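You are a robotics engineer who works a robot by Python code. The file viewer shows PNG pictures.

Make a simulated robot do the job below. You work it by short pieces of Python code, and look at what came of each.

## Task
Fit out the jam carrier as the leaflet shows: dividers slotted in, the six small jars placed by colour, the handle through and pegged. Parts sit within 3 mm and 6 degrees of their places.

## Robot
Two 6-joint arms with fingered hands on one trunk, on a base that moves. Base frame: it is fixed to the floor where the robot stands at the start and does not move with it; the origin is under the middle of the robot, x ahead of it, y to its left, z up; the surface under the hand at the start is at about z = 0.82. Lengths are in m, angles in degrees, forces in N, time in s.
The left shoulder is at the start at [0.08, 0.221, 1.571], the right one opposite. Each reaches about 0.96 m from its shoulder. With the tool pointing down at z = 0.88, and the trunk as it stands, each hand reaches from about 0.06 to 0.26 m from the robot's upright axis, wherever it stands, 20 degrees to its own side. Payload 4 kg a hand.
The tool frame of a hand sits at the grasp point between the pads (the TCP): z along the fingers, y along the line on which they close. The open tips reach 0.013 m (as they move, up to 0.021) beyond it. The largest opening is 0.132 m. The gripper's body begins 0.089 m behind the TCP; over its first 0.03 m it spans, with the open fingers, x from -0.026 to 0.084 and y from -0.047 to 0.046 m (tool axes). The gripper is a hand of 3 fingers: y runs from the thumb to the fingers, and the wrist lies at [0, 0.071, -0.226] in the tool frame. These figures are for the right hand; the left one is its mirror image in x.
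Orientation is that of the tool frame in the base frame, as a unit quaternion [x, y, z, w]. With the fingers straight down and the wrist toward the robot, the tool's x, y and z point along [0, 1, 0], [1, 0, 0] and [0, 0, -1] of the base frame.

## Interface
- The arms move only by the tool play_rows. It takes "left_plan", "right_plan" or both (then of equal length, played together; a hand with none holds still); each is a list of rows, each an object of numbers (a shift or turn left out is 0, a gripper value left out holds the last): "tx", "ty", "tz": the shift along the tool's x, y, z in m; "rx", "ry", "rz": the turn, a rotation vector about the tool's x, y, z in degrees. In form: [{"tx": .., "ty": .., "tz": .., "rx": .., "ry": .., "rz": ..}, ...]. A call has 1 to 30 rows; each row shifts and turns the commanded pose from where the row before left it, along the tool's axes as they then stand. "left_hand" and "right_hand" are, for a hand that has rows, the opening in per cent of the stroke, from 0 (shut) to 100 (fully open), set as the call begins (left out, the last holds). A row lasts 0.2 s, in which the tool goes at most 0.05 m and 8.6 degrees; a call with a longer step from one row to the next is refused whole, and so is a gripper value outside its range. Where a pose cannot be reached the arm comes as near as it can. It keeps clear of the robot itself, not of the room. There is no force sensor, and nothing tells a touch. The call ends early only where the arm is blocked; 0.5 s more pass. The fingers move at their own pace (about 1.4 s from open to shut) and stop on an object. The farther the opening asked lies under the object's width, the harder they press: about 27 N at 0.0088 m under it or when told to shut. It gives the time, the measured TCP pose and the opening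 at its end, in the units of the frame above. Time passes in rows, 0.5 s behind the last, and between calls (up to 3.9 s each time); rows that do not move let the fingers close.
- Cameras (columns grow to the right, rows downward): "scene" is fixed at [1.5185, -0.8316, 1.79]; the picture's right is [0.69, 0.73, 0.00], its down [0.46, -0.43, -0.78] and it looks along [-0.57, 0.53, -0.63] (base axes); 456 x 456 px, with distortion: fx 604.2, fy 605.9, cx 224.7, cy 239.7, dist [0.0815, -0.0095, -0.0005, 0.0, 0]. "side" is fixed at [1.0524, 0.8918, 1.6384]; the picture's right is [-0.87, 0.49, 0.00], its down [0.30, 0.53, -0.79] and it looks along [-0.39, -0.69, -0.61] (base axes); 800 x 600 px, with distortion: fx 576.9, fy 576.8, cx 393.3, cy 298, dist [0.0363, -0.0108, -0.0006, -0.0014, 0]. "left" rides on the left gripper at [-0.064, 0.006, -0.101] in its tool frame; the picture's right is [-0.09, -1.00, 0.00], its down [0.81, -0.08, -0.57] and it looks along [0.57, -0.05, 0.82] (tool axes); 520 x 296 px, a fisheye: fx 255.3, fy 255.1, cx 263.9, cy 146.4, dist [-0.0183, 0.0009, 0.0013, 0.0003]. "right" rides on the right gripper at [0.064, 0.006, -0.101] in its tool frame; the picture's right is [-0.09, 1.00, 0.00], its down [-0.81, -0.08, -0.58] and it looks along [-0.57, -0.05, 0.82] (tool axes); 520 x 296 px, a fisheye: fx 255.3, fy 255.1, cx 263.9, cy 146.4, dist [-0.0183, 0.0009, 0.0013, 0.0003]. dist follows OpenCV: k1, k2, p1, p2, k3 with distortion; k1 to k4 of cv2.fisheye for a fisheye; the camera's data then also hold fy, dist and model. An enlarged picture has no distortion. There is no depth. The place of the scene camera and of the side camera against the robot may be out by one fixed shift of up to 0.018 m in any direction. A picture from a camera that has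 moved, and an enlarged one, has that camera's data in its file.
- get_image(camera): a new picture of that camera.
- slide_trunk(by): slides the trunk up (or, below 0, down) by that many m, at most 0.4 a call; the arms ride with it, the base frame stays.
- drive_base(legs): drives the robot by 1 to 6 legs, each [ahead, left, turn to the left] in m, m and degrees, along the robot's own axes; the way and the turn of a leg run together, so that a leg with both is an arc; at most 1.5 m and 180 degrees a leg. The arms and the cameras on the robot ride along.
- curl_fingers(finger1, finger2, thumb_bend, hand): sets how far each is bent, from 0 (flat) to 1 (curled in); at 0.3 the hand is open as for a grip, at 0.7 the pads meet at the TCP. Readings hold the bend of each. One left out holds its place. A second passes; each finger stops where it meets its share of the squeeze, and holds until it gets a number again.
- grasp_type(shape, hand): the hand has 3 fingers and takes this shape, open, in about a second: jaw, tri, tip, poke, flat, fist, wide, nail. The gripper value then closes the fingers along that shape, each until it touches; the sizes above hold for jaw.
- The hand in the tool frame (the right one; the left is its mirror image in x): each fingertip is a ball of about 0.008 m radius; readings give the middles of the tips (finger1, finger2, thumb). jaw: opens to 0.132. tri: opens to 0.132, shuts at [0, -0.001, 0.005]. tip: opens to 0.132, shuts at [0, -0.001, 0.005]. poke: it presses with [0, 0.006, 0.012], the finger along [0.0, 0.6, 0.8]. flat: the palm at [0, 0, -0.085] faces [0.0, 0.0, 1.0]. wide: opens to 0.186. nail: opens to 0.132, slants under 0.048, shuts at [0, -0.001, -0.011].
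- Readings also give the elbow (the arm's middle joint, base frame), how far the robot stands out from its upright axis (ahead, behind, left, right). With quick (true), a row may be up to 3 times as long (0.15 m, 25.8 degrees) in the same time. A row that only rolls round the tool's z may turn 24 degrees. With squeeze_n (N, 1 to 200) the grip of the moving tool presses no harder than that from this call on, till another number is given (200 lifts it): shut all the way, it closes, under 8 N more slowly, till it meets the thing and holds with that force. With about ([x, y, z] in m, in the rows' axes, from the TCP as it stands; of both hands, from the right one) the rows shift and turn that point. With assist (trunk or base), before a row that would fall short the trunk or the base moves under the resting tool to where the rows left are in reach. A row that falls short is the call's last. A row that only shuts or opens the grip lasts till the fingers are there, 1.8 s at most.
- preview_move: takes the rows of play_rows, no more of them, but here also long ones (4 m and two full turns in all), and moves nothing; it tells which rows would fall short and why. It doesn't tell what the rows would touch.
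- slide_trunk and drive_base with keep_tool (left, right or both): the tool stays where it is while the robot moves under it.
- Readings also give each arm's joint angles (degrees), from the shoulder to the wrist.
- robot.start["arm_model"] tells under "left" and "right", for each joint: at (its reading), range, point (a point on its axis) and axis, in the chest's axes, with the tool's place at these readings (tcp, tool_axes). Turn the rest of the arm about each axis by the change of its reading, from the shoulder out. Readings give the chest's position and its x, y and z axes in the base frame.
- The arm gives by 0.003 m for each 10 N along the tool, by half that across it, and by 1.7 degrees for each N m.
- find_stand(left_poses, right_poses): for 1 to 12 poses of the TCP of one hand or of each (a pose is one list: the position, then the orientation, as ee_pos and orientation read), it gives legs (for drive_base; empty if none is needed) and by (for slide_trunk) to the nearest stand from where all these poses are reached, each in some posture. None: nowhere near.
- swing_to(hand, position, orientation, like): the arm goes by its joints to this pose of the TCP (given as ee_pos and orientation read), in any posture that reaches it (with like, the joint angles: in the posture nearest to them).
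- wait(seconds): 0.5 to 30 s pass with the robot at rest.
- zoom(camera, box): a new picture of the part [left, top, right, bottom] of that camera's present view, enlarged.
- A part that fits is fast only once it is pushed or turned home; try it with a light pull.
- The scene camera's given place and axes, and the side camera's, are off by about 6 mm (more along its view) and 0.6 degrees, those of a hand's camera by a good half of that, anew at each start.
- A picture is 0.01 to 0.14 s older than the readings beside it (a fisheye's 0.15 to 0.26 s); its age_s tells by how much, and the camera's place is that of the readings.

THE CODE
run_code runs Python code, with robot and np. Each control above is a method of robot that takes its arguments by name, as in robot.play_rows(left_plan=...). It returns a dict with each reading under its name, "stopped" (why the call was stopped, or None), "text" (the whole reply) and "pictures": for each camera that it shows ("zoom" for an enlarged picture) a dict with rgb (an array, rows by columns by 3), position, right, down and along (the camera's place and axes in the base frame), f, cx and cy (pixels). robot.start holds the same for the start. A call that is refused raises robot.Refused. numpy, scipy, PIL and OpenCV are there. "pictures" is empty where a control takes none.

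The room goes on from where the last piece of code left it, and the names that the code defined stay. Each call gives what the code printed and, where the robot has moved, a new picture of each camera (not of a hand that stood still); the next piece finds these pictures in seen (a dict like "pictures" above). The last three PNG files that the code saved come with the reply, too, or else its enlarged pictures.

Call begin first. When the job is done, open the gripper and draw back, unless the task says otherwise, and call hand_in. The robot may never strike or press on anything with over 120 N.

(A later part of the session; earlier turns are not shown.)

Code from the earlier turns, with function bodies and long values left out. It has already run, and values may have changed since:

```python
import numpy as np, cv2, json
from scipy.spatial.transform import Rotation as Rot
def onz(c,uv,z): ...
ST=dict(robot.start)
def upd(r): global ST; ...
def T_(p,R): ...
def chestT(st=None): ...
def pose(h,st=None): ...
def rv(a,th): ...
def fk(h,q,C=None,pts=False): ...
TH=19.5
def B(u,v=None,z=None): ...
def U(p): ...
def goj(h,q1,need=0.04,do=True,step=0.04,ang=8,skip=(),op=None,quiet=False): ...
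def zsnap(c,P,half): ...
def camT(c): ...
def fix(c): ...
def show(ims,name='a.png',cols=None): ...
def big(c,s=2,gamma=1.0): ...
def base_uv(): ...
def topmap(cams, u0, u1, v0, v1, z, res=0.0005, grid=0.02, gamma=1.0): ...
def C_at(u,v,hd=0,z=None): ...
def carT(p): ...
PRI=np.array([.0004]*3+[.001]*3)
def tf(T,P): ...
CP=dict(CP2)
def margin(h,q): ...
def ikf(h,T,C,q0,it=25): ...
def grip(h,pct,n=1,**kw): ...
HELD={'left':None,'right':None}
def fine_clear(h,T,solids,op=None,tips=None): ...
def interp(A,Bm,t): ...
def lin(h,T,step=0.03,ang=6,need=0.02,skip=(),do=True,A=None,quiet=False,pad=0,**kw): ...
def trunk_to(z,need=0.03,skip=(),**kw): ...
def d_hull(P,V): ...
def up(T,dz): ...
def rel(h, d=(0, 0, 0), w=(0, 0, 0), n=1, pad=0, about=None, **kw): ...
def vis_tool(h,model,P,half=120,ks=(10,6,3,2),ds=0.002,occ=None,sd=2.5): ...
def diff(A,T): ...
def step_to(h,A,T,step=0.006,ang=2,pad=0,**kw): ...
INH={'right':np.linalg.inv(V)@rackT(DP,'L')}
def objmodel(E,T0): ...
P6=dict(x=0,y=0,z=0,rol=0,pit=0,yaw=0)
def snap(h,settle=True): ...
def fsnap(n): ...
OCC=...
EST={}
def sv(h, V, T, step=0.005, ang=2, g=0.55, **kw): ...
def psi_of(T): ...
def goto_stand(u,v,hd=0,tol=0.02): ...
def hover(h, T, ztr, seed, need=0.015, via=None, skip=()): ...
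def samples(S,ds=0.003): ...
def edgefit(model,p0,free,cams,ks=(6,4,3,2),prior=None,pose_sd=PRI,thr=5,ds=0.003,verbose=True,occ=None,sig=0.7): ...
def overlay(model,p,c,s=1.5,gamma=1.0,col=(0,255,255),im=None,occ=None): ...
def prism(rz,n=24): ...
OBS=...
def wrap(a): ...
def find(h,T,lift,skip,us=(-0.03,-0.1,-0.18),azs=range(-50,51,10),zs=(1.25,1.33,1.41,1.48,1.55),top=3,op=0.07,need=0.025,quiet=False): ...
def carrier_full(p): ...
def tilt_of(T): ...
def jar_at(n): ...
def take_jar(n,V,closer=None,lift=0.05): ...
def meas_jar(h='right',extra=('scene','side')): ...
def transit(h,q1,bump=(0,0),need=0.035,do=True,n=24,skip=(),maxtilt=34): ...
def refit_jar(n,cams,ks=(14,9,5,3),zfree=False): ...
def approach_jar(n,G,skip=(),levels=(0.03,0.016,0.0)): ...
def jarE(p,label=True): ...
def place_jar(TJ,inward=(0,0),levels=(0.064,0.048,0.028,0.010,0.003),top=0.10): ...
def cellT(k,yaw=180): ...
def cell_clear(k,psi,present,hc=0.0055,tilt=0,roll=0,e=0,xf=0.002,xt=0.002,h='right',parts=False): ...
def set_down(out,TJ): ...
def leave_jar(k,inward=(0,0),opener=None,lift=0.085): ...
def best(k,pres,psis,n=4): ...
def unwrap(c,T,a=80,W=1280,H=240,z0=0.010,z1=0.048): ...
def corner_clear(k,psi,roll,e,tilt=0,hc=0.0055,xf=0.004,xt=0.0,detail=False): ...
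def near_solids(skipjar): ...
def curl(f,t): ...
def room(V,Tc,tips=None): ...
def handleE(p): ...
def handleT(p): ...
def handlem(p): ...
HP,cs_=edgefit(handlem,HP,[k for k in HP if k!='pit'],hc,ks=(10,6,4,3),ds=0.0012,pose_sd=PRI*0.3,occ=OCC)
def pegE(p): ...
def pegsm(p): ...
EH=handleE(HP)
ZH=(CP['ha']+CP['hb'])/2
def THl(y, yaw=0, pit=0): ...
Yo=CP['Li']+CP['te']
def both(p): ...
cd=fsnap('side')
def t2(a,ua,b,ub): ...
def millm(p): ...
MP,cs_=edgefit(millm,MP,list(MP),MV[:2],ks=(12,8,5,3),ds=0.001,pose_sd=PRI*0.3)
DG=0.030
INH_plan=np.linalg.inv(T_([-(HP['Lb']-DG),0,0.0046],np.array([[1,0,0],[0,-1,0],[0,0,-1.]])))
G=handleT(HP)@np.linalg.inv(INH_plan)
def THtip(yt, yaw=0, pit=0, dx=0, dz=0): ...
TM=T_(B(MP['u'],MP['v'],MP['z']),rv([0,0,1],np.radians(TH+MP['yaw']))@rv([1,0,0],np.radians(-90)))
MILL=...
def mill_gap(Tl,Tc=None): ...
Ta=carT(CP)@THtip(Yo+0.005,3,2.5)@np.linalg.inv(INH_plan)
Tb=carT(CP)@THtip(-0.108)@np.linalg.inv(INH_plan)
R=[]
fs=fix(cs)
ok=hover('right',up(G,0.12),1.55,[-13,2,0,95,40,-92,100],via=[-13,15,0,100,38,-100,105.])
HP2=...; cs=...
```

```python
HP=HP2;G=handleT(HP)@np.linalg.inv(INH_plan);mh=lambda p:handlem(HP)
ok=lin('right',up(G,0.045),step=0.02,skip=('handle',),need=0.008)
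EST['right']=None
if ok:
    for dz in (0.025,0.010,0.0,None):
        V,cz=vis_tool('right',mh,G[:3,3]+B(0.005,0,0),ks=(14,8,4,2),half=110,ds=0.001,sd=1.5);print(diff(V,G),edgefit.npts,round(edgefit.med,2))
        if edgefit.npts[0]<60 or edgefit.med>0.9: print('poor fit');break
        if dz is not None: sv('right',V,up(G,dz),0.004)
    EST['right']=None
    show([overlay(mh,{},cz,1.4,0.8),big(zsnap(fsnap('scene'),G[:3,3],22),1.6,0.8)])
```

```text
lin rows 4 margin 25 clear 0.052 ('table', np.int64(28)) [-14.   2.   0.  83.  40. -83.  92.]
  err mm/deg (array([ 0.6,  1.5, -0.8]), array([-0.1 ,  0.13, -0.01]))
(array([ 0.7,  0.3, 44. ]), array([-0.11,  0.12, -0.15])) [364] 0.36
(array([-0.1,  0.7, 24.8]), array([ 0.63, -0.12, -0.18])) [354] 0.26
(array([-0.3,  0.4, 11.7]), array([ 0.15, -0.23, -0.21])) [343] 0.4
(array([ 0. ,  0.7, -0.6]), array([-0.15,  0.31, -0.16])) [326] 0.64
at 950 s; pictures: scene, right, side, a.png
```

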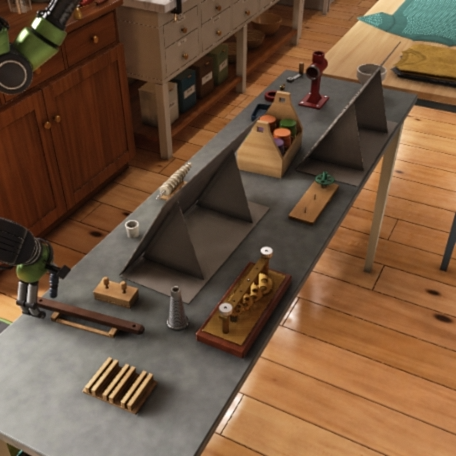

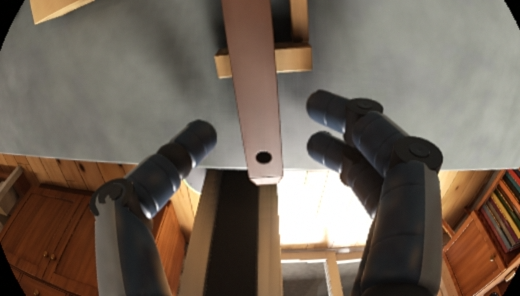

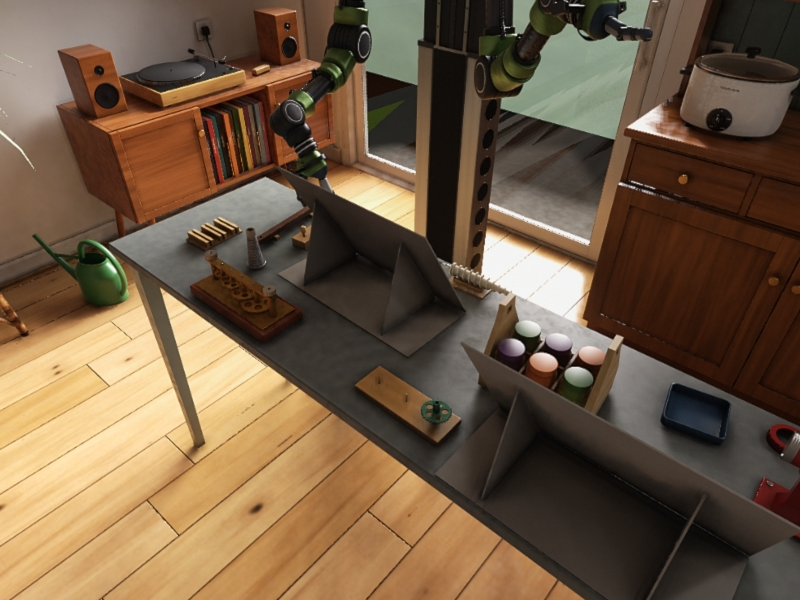

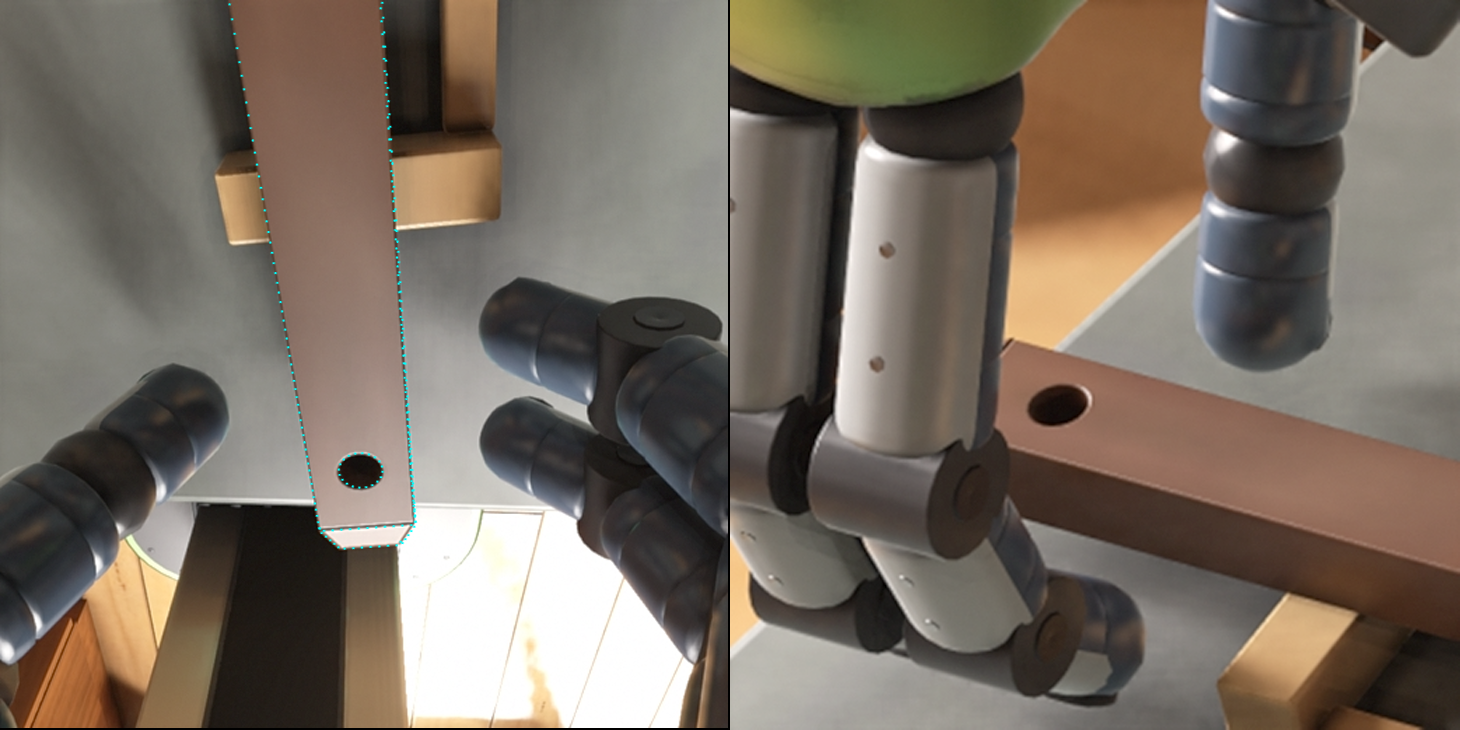

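```python
grip('right',0,squeeze_n=27);upd(robot.wait(seconds=1.0));print(ST['right_fingertips'],ST['right_opening'])
INH['right']=np.linalg.inv(V)@handleT(HP)
def meas_bar(extra=('scene','side'),showit=True,half=(66,90)):
    h='right';c=snap(h);z=fix(zsnap(c,tf(c['tool'],[0.01,0,0.005]),120));T0=z['toolf']@INH[h];cams=[z]
    for n in extra:
        zz=zsnap(fsnap(n),T0[:3,3],half[0] if n=='scene' else half[1])
        if zz is not None: cams.append(fix(zz))
    m=objmodel(EH,T0);p,cs=edgefit(m,P6,list(P6),cams,ks=(14,8,4,2),ds=0.0015,pose_sd=PRI*1.5,prior=dict(x=.002,y=.003,z=.004,rol=3,pit=3,yaw=2),occ=OCC,verbose=False);m(p)
    V=camT(cs[0])@np.linalg.inv(camT(z))@z['toolf'];INH[h]=np.linalg.inv(V)@m.T;D=np.linalg.inv(INH_plan)@INH[h]
    print('pts',edgefit.npts,round(edgefit.med,2),'grip point off',np.round((tf(D,[-(HP['Lb']-DG),0,0])-[-(HP['Lb']-DG),0,0])*1e3,1),'turn',np.round(np.degrees(Rot.from_matrix(D[:3,:3]).as_rotvec()),2))
    if showit: show([overlay(m,p,c_,640/c_['rgb'].shape[1],0.8,occ=OCC) for c_ in cs],cols=3)
rel('right',(0,0,0.02),n=6);upd(robot.wait(seconds=1.0));meas_bar()
```

```text
[[0.0121, 0.0151, 0.0055], [-0.0118, 0.0163, 0.0047], [0.0001, -0.013, 0.0029]] 0.0155
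pts [142, 518, 400] 0.16 grip point off [-0.3 -1.4  1.5] turn [3.76 1.89 0.16]
at 956 s; pictures: scene, right, side, a.png
```

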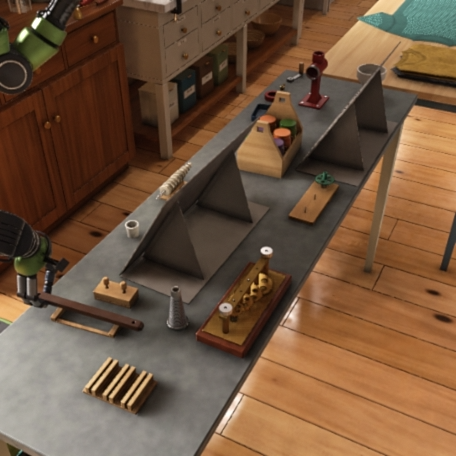

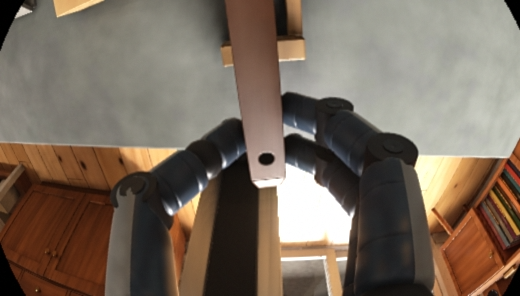

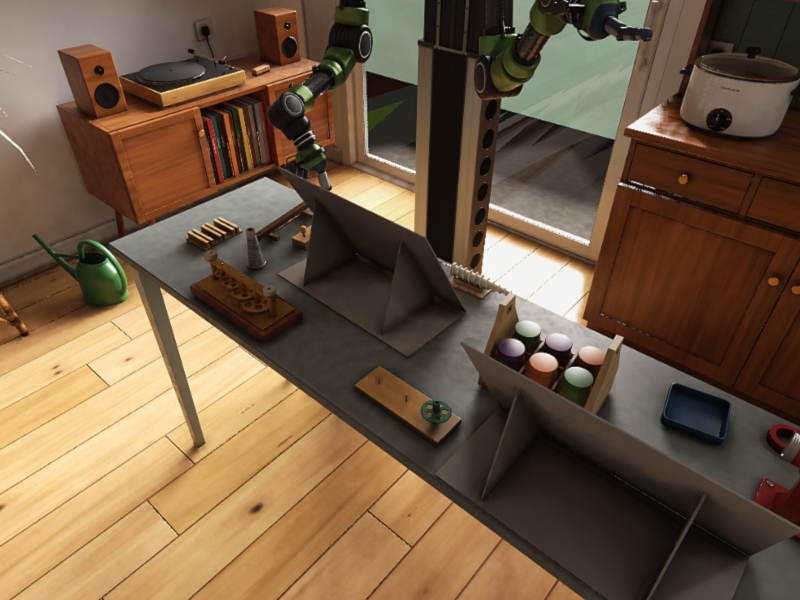

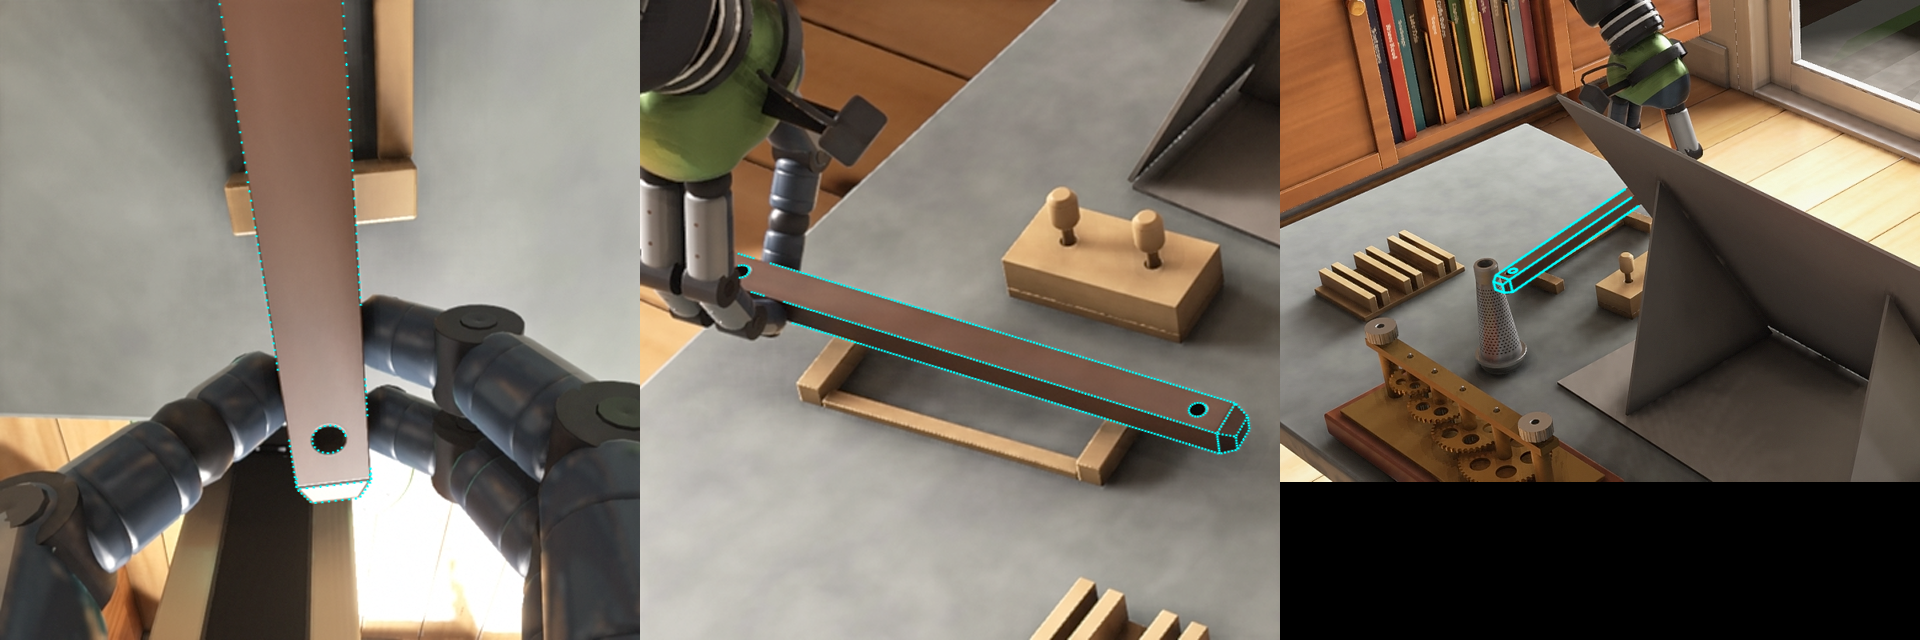

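```python
upd(robot.wait(seconds=10));meas_bar(showit=False)
rel('right',(0,0,0.03),n=4);upd(robot.wait(seconds=5));meas_bar(showit=False);print(ST['right_fingertips'],ST['right_opening'])
```

```text
pts [150, 534, 375] 0.15 grip point off [-0.3 -0.5  1.5] turn [1.59 2.64 0.  ]
pts [175, 524, 409] 0.21 grip point off [-0.1 -0.2  1.7] turn [-0.16  1.84  0.49]
[[0.0111, 0.0133, 0.0042], [-0.0122, 0.0142, 0.0037], [0.0001, -0.0151, 0.0046]] 0.0152
at 974 s; pictures: scene, right, side, 2222_zoom.png, 2224_zoom.png, 2226_zoom.png
```

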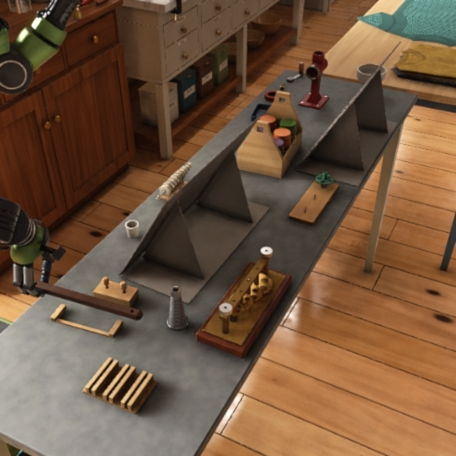

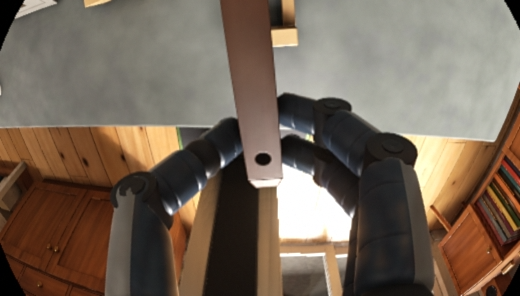

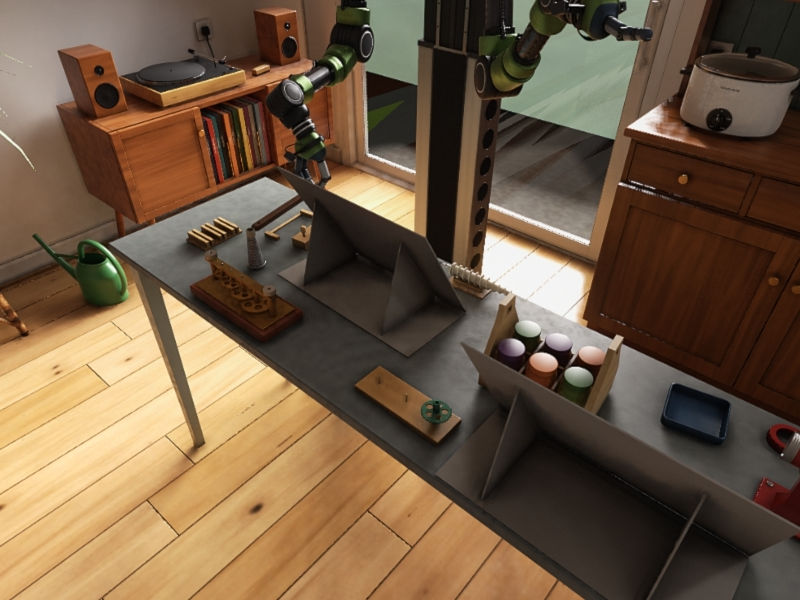

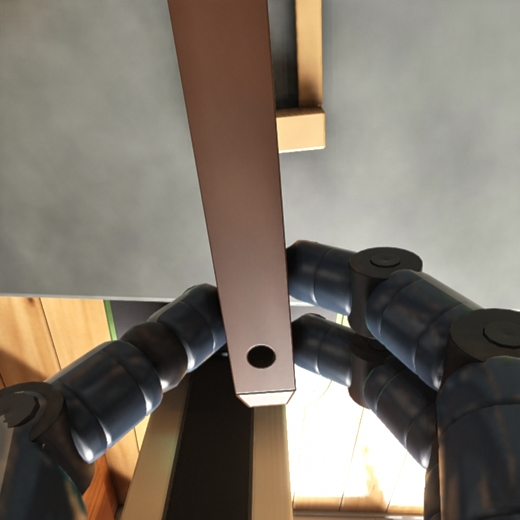

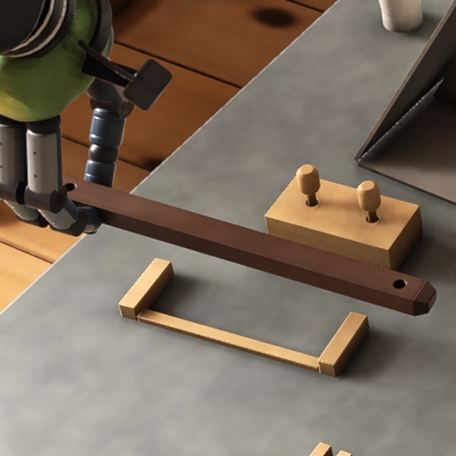

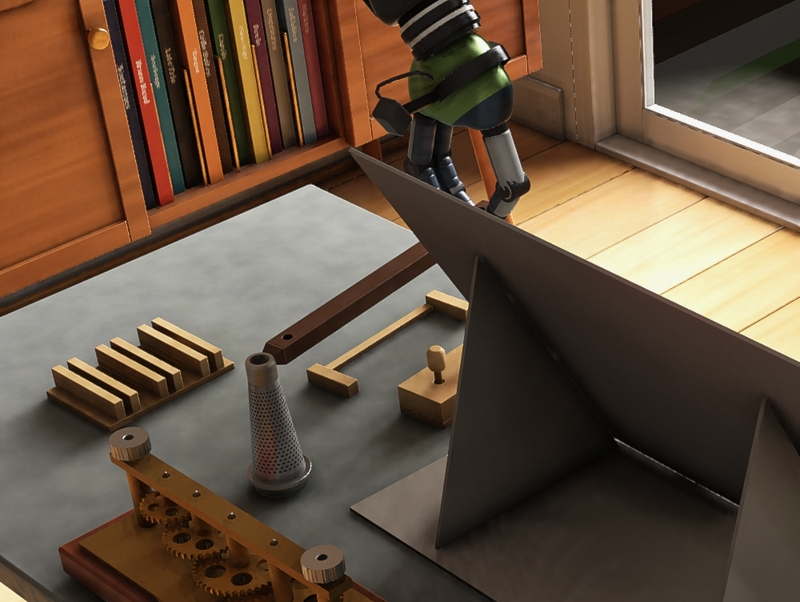

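```python
for i in range(4):
    upd(robot.wait(seconds=3));meas_bar(showit=(i==3));print(ST['right_fingertips'],ST['right_opening'],ST['right_bend'])
```

```text
pts [174, 528, 412] 0.21 grip point off [-0.1 -0.3  1.7] turn [-0.09  1.83  0.51]
[[0.0111, 0.0133, 0.0042], [-0.0122, 0.0142, 0.0037], [-0.0003, -0.0144, 0.0044]] 0.0152 [0.67, 0.67, 0.66]
pts [174, 527, 411] 0.21 grip point off [-0.1 -0.3  1.7] turn [-0.1   1.83  0.51]
[[0.0111, 0.0133, 0.0042], [-0.0122, 0.0142, 0.0037], [-0.0003, -0.0144, 0.0044]] 0.0152 [0.67, 0.67, 0.66]
pts [174, 533, 414] 0.23 grip point off [-0.1 -0.4  1.7] turn [-0.13  2.08  0.43]
[[0.0111, 0.0133, 0.0042], [-0.0122, 0.0142, 0.0037], [-0.0003, -0.0144, 0.0044]] 0.0151 [0.67, 0.67, 0.66]
pts [174, 529, 414] 0.24 grip point off [-0.1 -0.4  1.7] turn [-0.13  2.09  0.42]
[[0.0111, 0.0133, 0.0042], [-0.0122, 0.0142, 0.0037], [-0.0003, -0.0144, 0.0044]] 0.0151 [0.67, 0.67, 0.66]
at 988 s; pictures: scene, side, a.png
```

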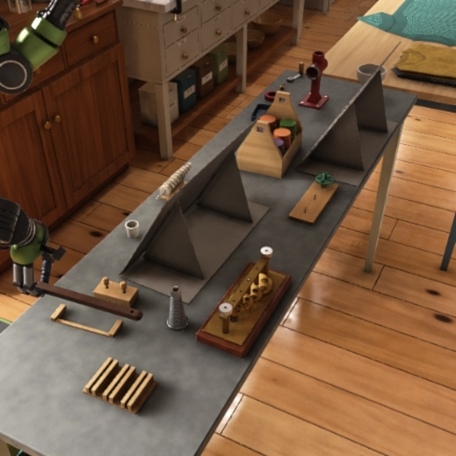

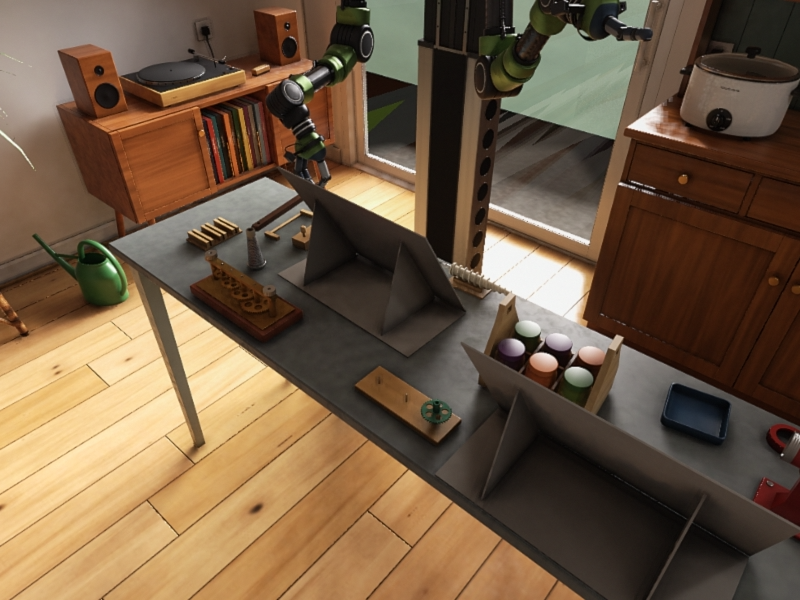

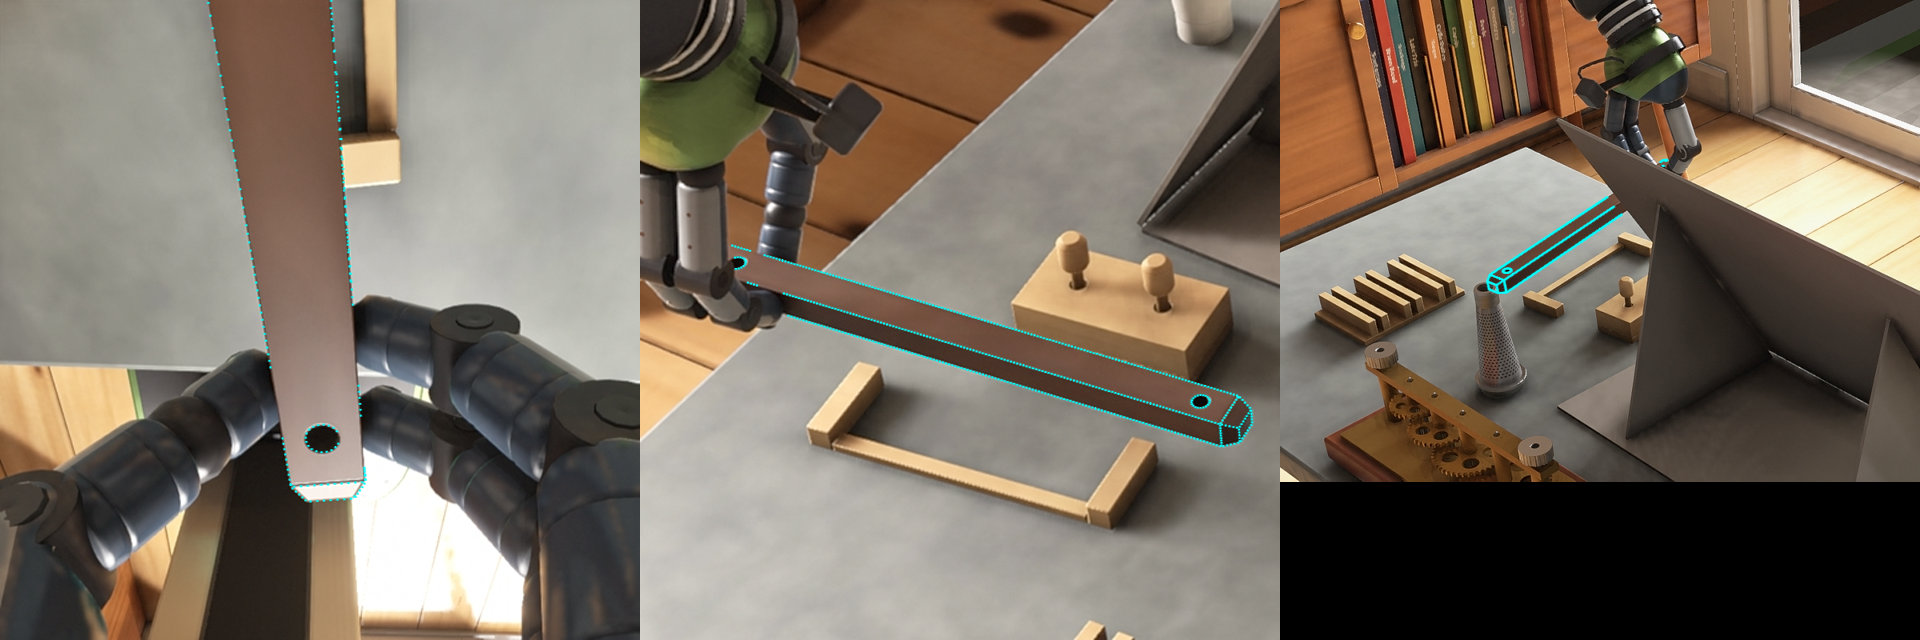

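```python
def held_bar(): HELD['right']=tf(INH['right'],np.array([[x,y,z] for x in np.linspace(-HP['Lb'],HP['Lb'],19) for y in(-.009,.009) for z in(-.007,.007)]))
held_bar();OBS['handle']=((0.375,-0.635,0.8),(0.54,-0.565,0.832))
ok=trunk_to(1.585,need=0.02) and lin('right',up(pose('right'),0.12),step=0.02)
print(ST['right_joint angles'])
su,sv_,sz=-0.03,1.0,1.52
Ta=carT(CP)@THtip(Yo+0.008,3.5,3)@np.linalg.inv(INH['right'])
q1,e=ikf('right',up(Ta,0.19),C_at(su,sv_,0,sz),[33,15,0,100,27,-85,142]);print(np.round(q1),e,margin('right',q1))
ok=ok and transit('right',q1,need=0.04)
print(U(pose('right')[:3,3]),bool(ok))
if ok: meas_bar(extra=('side',))
```

```text
trunk: too near (np.float64(0.016785483583216715), 'cone', np.int64(159), 'right')
[-13.8, 2.3, 0.0, 84.2, 39.8, -83.4, 92.8]
[  33.   21.    0.  114.   26. -101.  152.] 2.331896177868671e-06 13.80655535452415
[ 0.352  -0.6115  0.8925] False
at 988 s; pictures: none, as the robot has not moved
```

```python
ok=trunk_to(1.585,need=0.012) and lin('right',up(pose('right'),0.14),step=0.02,need=0.012)
print(ST['right_joint angles'])
q1=np.array([33,26,0,100,26,-92,147.]);q1,e=ikf('right',T_(fk('right',q1,chestT())[:3,3],rv([0,0,1],np.radians(base_uv()[2]))@Ta[:3,:3]),chestT(),q1);print(np.round(q1),e,U(fk('right',q1,chestT())[:3,3]))
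ok=ok and transit('right',q1,need=0.04)
print(U(pose('right')[:3,3]),bool(ok))
if ok: meas_bar(extra=('side',))
```

```text
trunk 1.5851 clear 0.017
lin rows 7 margin 14 clear 0.016 ('cone', np.int64(159)) [ -14.    3.    0.  107.   40. -101.  108.]
  err mm/deg (array([-1.1, -0.6,  0.6]), array([ 0.2 , -0.25, -0.  ]))
[-13.7, 2.4, 0.0, 107.8, 40.5, -101.6, 108.0]
[ 33.  27.   0.  98.  26. -93. 148.] 3.4623281454961823e-07 [ 0.4697 -1.0351  1.2133]
transit rows 24 clear 0.124 cone max tilt 1
  at [33.0, 27.0, 0.0, 98.7, 26.0, -93.5, 148.2]
[ 0.4739 -1.0346  1.2101] True
pts [173, 546] 0.18 grip point off [-1.6 -0.1 -0.2] turn [0.37 2.62 0.64]
at 998 s; pictures: scene, right, left, side, a.png
```

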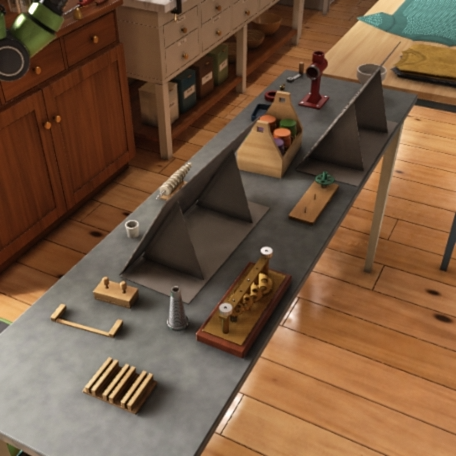

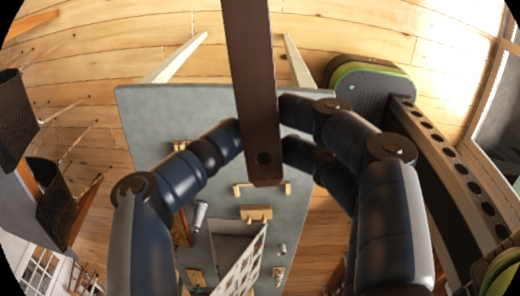

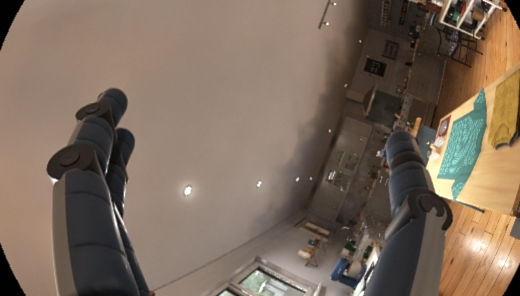

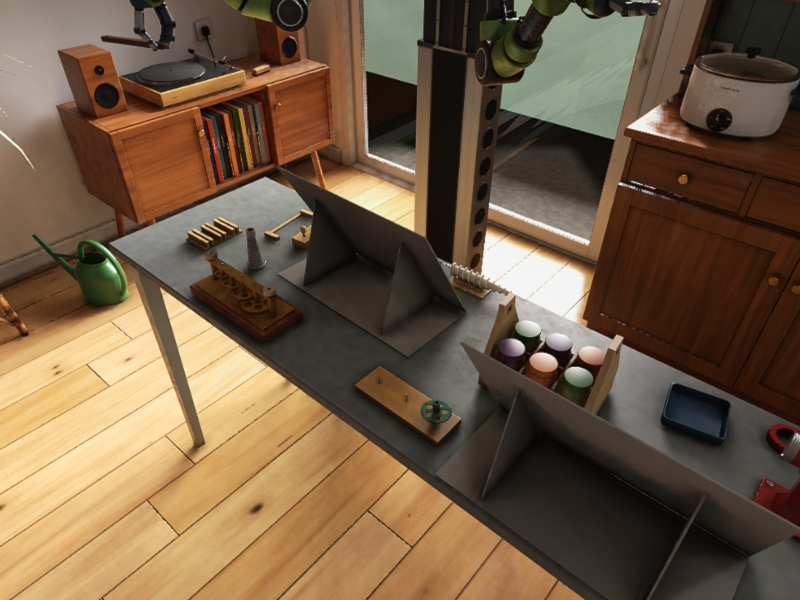

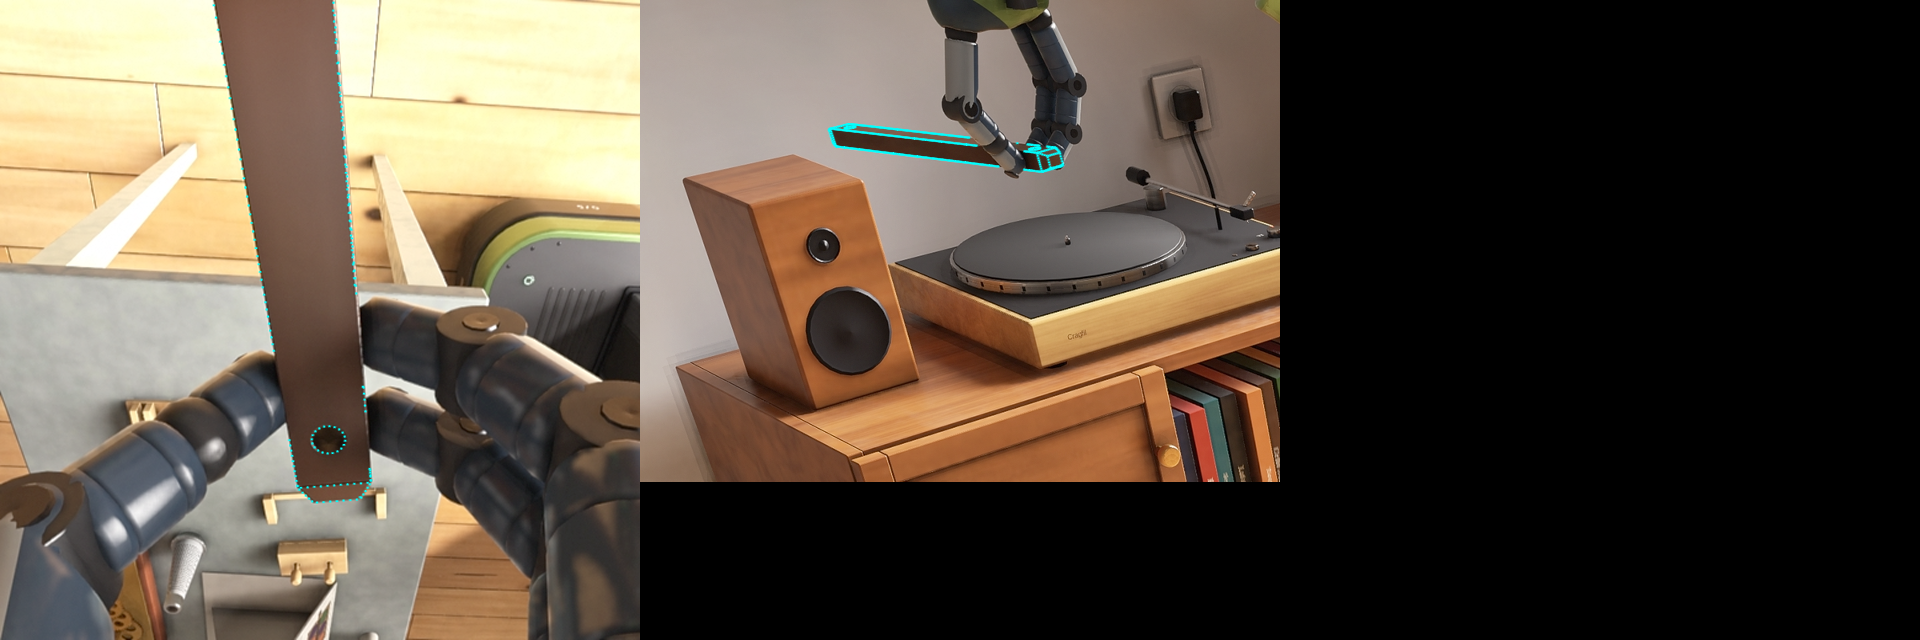

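```python
ok=goto_stand(-0.06,0.3,tol=0.05) and goto_stand(su,sv_)
def THs(yt): # slant that fades out once the tail has passed the mill
    s=np.clip((yt-(Yo-0.05))/0.03,0,1);return THtip(yt,3.5*s,3*s)
if ok:
    ok=trunk_to(sz)
    Ta=carT(CP)@THs(Yo+0.012)@np.linalg.inv(INH['right'])
    ok=ok and lin('right',up(Ta,0.075),step=0.02,need=0.02)
def meas_h(showit=True,ks=(7,4,3,2),prior=None,near=True):
    global CP
    h='right';c=snap(h);z=fix(zsnap(c,tf(c['tool'],[0.01,0,0.005]),130));T0=z['toolf']@INH[h];tip=tf(T0,[HP['Lb'],0,0]);Tc0=carT(CP)
    mid=0.5*tf(Tc0,[0,-0.02,0.09])+0.5*T0[:3,3];cs=fsnap('scene');cd=fsnap('side')
    cams=[z,fix(zsnap(cs,mid,62)),fix(zsnap(cd,mid+B(0,0.02,0),135))]
    mo=objmodel(EH,T0);S0,so0=carrier_full(CP);Ti=np.linalg.inv(Tc0);S0=tf(Ti,np.array(S0));so0=[tf(Ti,V) for V in so0]
    def m(p):
        T=carT(dict(CP,cu=p['cu'],cv=p['cv'],yaw=p['yawc'],z0=p['z0']));a,b=mo(p)
        return np.vstack([tf(T,S0),a]),[tf(T,V) for V in so0]+b
    p0=dict(P6,cu=CP['cu'],cv=CP['cv'],yawc=CP['yaw'],z0=CP['z0'])
    pr=dict(x=.002,y=.003,z=.003,rol=2,pit=1.5,yaw=1.5,cu=.002,cv=.002,yawc=1,z0=0.0003);pr.update(prior or {})
    p,cs_=edgefit(m,p0,list(p0),cams,ks=ks,ds=0.002,pose_sd=PRI*2,prior=pr,occ=OCC,verbose=False);m(p)
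    V=camT(cs_[0])@np.linalg.inv(camT(z))@z['toolf'];old=INH[h];INH[h]=np.linalg.inv(V)@mo.T;D=np.linalg.inv(old)@INH[h]
    dc=np.array([p['cu']-CP['cu'],p['cv']-CP['cv']])*1e3;dy=p['yawc']-CP['yaw'];CP=dict(CP,cu=p['cu'],cv=p['cv'],yaw=p['yawc']);Tc=carT(dict(CP,z0=p['z0']))
    L=np.linalg.inv(Tc)@mo.T;a=L[:3,0];at=lambda y:(L[:3,3]+a*(y-L[1,3])/a[1]-[0,y,ZH])[[0,2]]*1e3;ym=CP['Li']+CP['te']/2
    g=np.array([-(HP['Lb']-DG),0,0]);r=dict(tip=tf(L,[HP['Lb'],0,0])[1],near=at(ym),far=at(-ym),roll=np.degrees(np.arcsin(L[2,1])),slip=(tf(D,g)-g)*1e3,turn=np.degrees(Rot.from_matrix(D[:3,:3]).as_rotvec()),dc=dc,dy=dy,L=L)
    print('tip y %.1f | near x,z'%(r['tip']*1e3),np.round(r['near'],1),'far',np.round(r['far'],1),'roll %.1f'%r['roll'],'| slip',np.round(r['slip'],1),np.round(r['turn'],1),'| carrier',np.round(dc,1),round(dy,2),edgefit.npts,round(edgefit.med,2))
    meas_h.last=(m,p,cs_);meas_h.r=r
    if showit: show_h()
    return V,mo.T,Tc
def show_h(y=None):
    m,p,cs_=meas_h.last;ims=[overlay(m,p,c_,640/c_['rgb'].shape[1],0.8,occ=OCC) for c_ in cs_]
    y=np.clip(meas_h.r['tip'],-0.11,0.11) if y is None else y;P=tf(carT(CP),[0,y,ZH])
    ims+=[big(zsnap(fsnap('scene'),P,14),640/456,0.8),big(zsnap(fsnap('side'),P,26),0.8,0.8)];show(ims,cols=3)
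if ok: V,To,Tc=meas_h(ks=(12,7,4,2))
```

```text
drive clear (np.float64(0.09857446352414118), 'stand1', np.int64(158), 'right', np.float64(1.0))
base [-0.0694  0.327   0.6   ]
drive clear (np.float64(0.0938935254630927), 'stand1', np.int64(158), 'right', np.float64(0.5128205128205128))
base [-0.0335  0.9894  1.    ]
trunk 1.5207 clear 0.131
lin rows 6 margin 22 clear 0.045 ('carrier', np.int64(158)) [ 33.  10.   0. 107.  25. -86. 146.]
  err mm/deg (array([-1.2, -1.2, -3.7]), array([ 0.04, -0.14,  0.11]))
tip y 113.1 | near x,z [ 0.6 72.3] far [12.6 61.6] roll 0.3 | slip [ 1.8 -0.3  2.3] [ 0.1  0.1 -0. ] | carrier [-0.5 -0.4] 0.04 [144, 1533, 1616] 0.25
at 1011 s; pictures: scene, right, left, side, a.png
```

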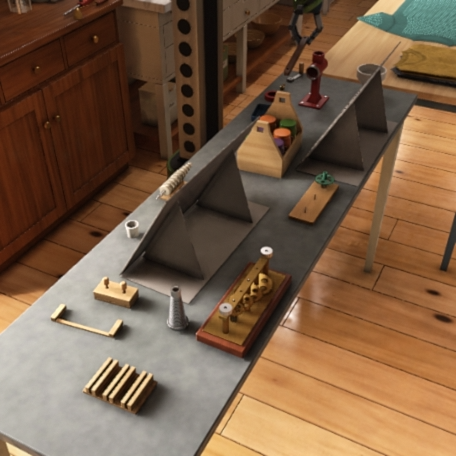

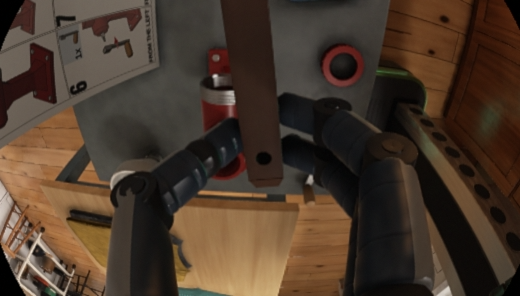

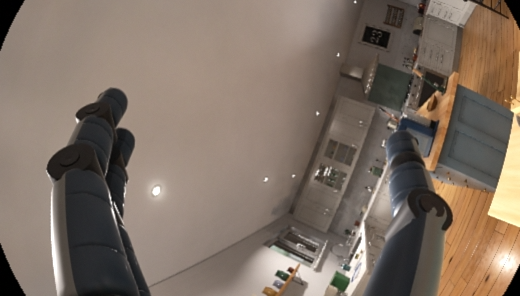

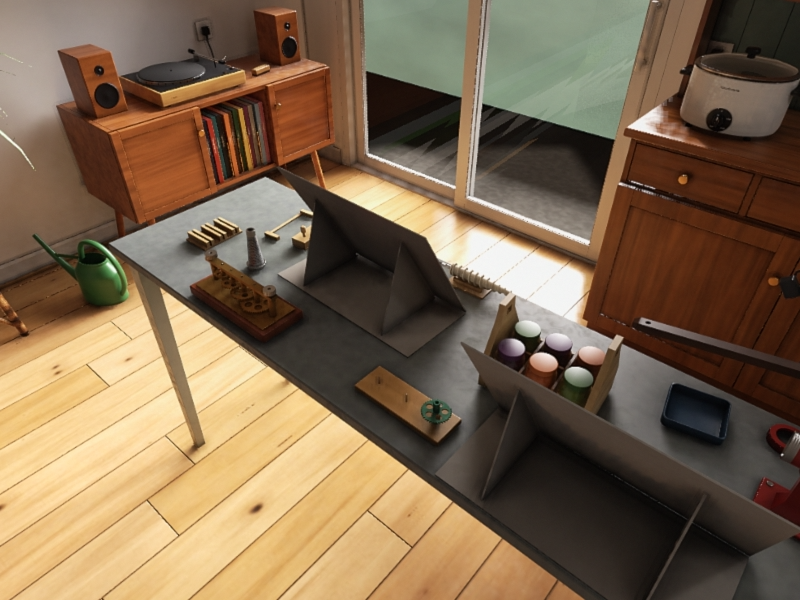

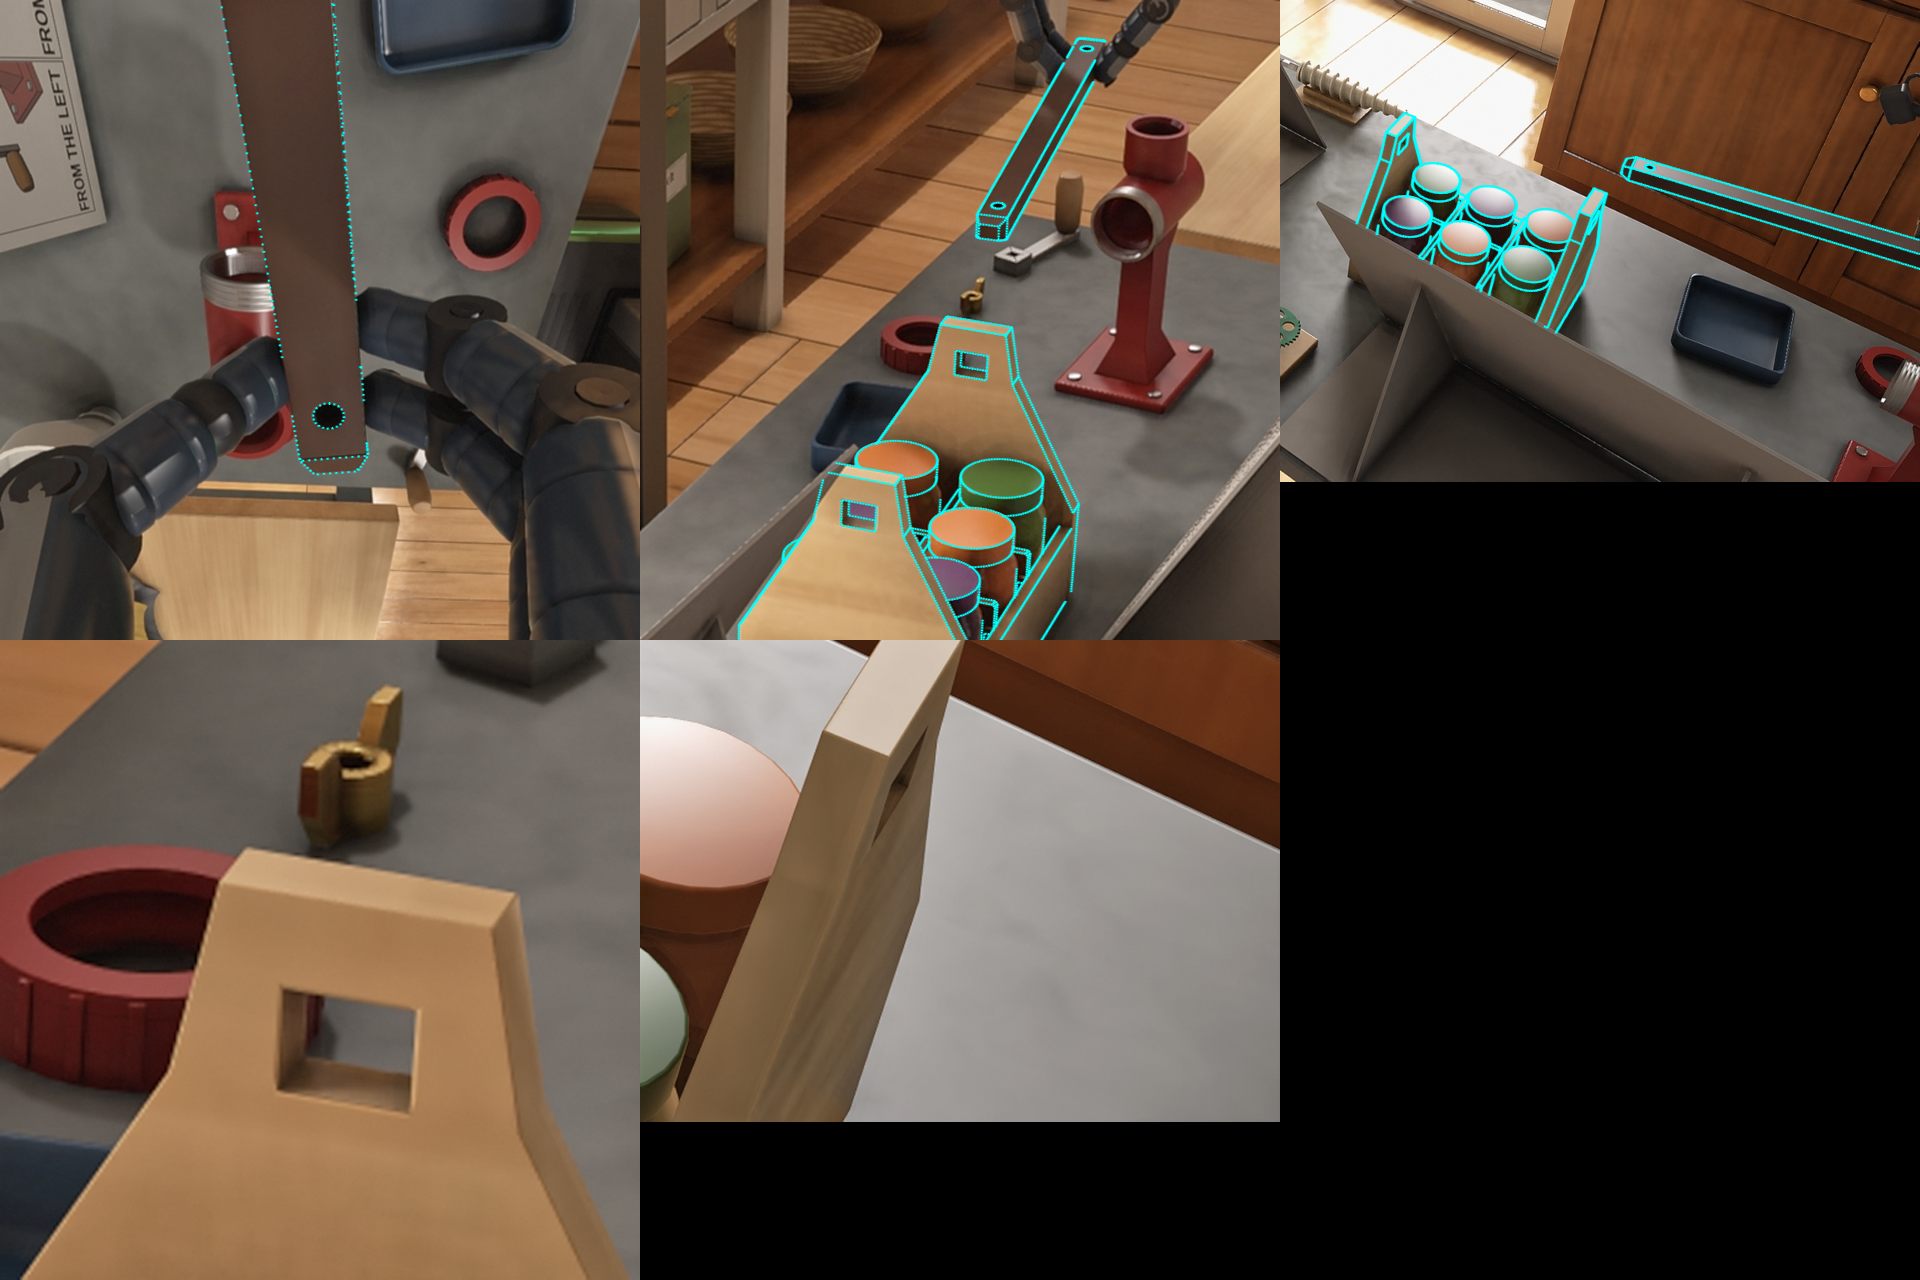

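```python
HE={'T':None}
def svh(To,Tc,Tl,step=0.005,g=0.6,ang=1.0):
    A=To if HE['T'] is None else interp(HE['T'],To,g);N=Tc@Tl;P=pose('right');r=step_to('right',P,N@np.linalg.inv(A)@P,step,ang)
    HE['T']=N if r and not r.get('stopped') else None
    if r and r.get('stopped'): print('STOPPED',r['stopped'])
    return r
def upl(Tl,dz): N=Tl.copy();N[2,3]+=dz;return N
for dz in (0.035,0.012,0.0,0.0):
    svh(To,Tc,upl(THs(Yo+0.007),dz),0.006)
    V,To,Tc=meas_h(showit=False);print('   mill gap',mill_gap(meas_h.r['L']),fine_clear('right',V,MILL,tips=ST['right_fingertips']))
    if edgefit.med>0.8 or meas_h.r['tip']<Yo+0.002: print('stop');break
show_h()
```

```text
tip y 110.9 | near x,z [-0.8 35.4] far [11.3 24.6] roll -0.1 | slip [-0.2  0.1 -0.2] [0.2 0.2 0. ] | carrier [1.  0.2] -0.02 [141, 1586, 1584] 0.25
   mill gap 27.5 (0.0334, 1, [0.0, -0.029, -0.018])
tip y 110.5 | near x,z [0.7 7.5] far [12.1 -4.7] roll 0.7 | slip [-0.1 -0.1 -0.2] [ 0.8  0.4 -0.2] | carrier [-0.2 -0.8] 0.03 [115, 1567, 1612] 0.24
   mill gap 18.7 (0.0138, 0, [0.0, -0.015, 0.003])
tip y 111.0 | near x,z [ 1.6 -1.6] far [ 13.  -12.6] roll 0.8 | slip [-0. -0.  0.] [-0.  -0.1 -0. ] | carrier [0.2 0.4] -0.02 [114, 1546, 1605] 0.24
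   mill gap 10.7 (0.0064, 0, [0.0, -0.017, -0.001])
tip y 111.8 | near x,z [ 0.8 -1.1] far [ 12.1 -11.8] roll 0.4 | slip [-0.1  0.  -0.1] [ 0.2 -0.   0. ] | carrier [-0.  -0.1] -0.0 [116, 1555, 1609] 0.24
   mill gap 11.0 (0.0061, 0, [0.0, -0.017, -0.001])
at 1018 s; pictures: scene, right, side, a.png
```

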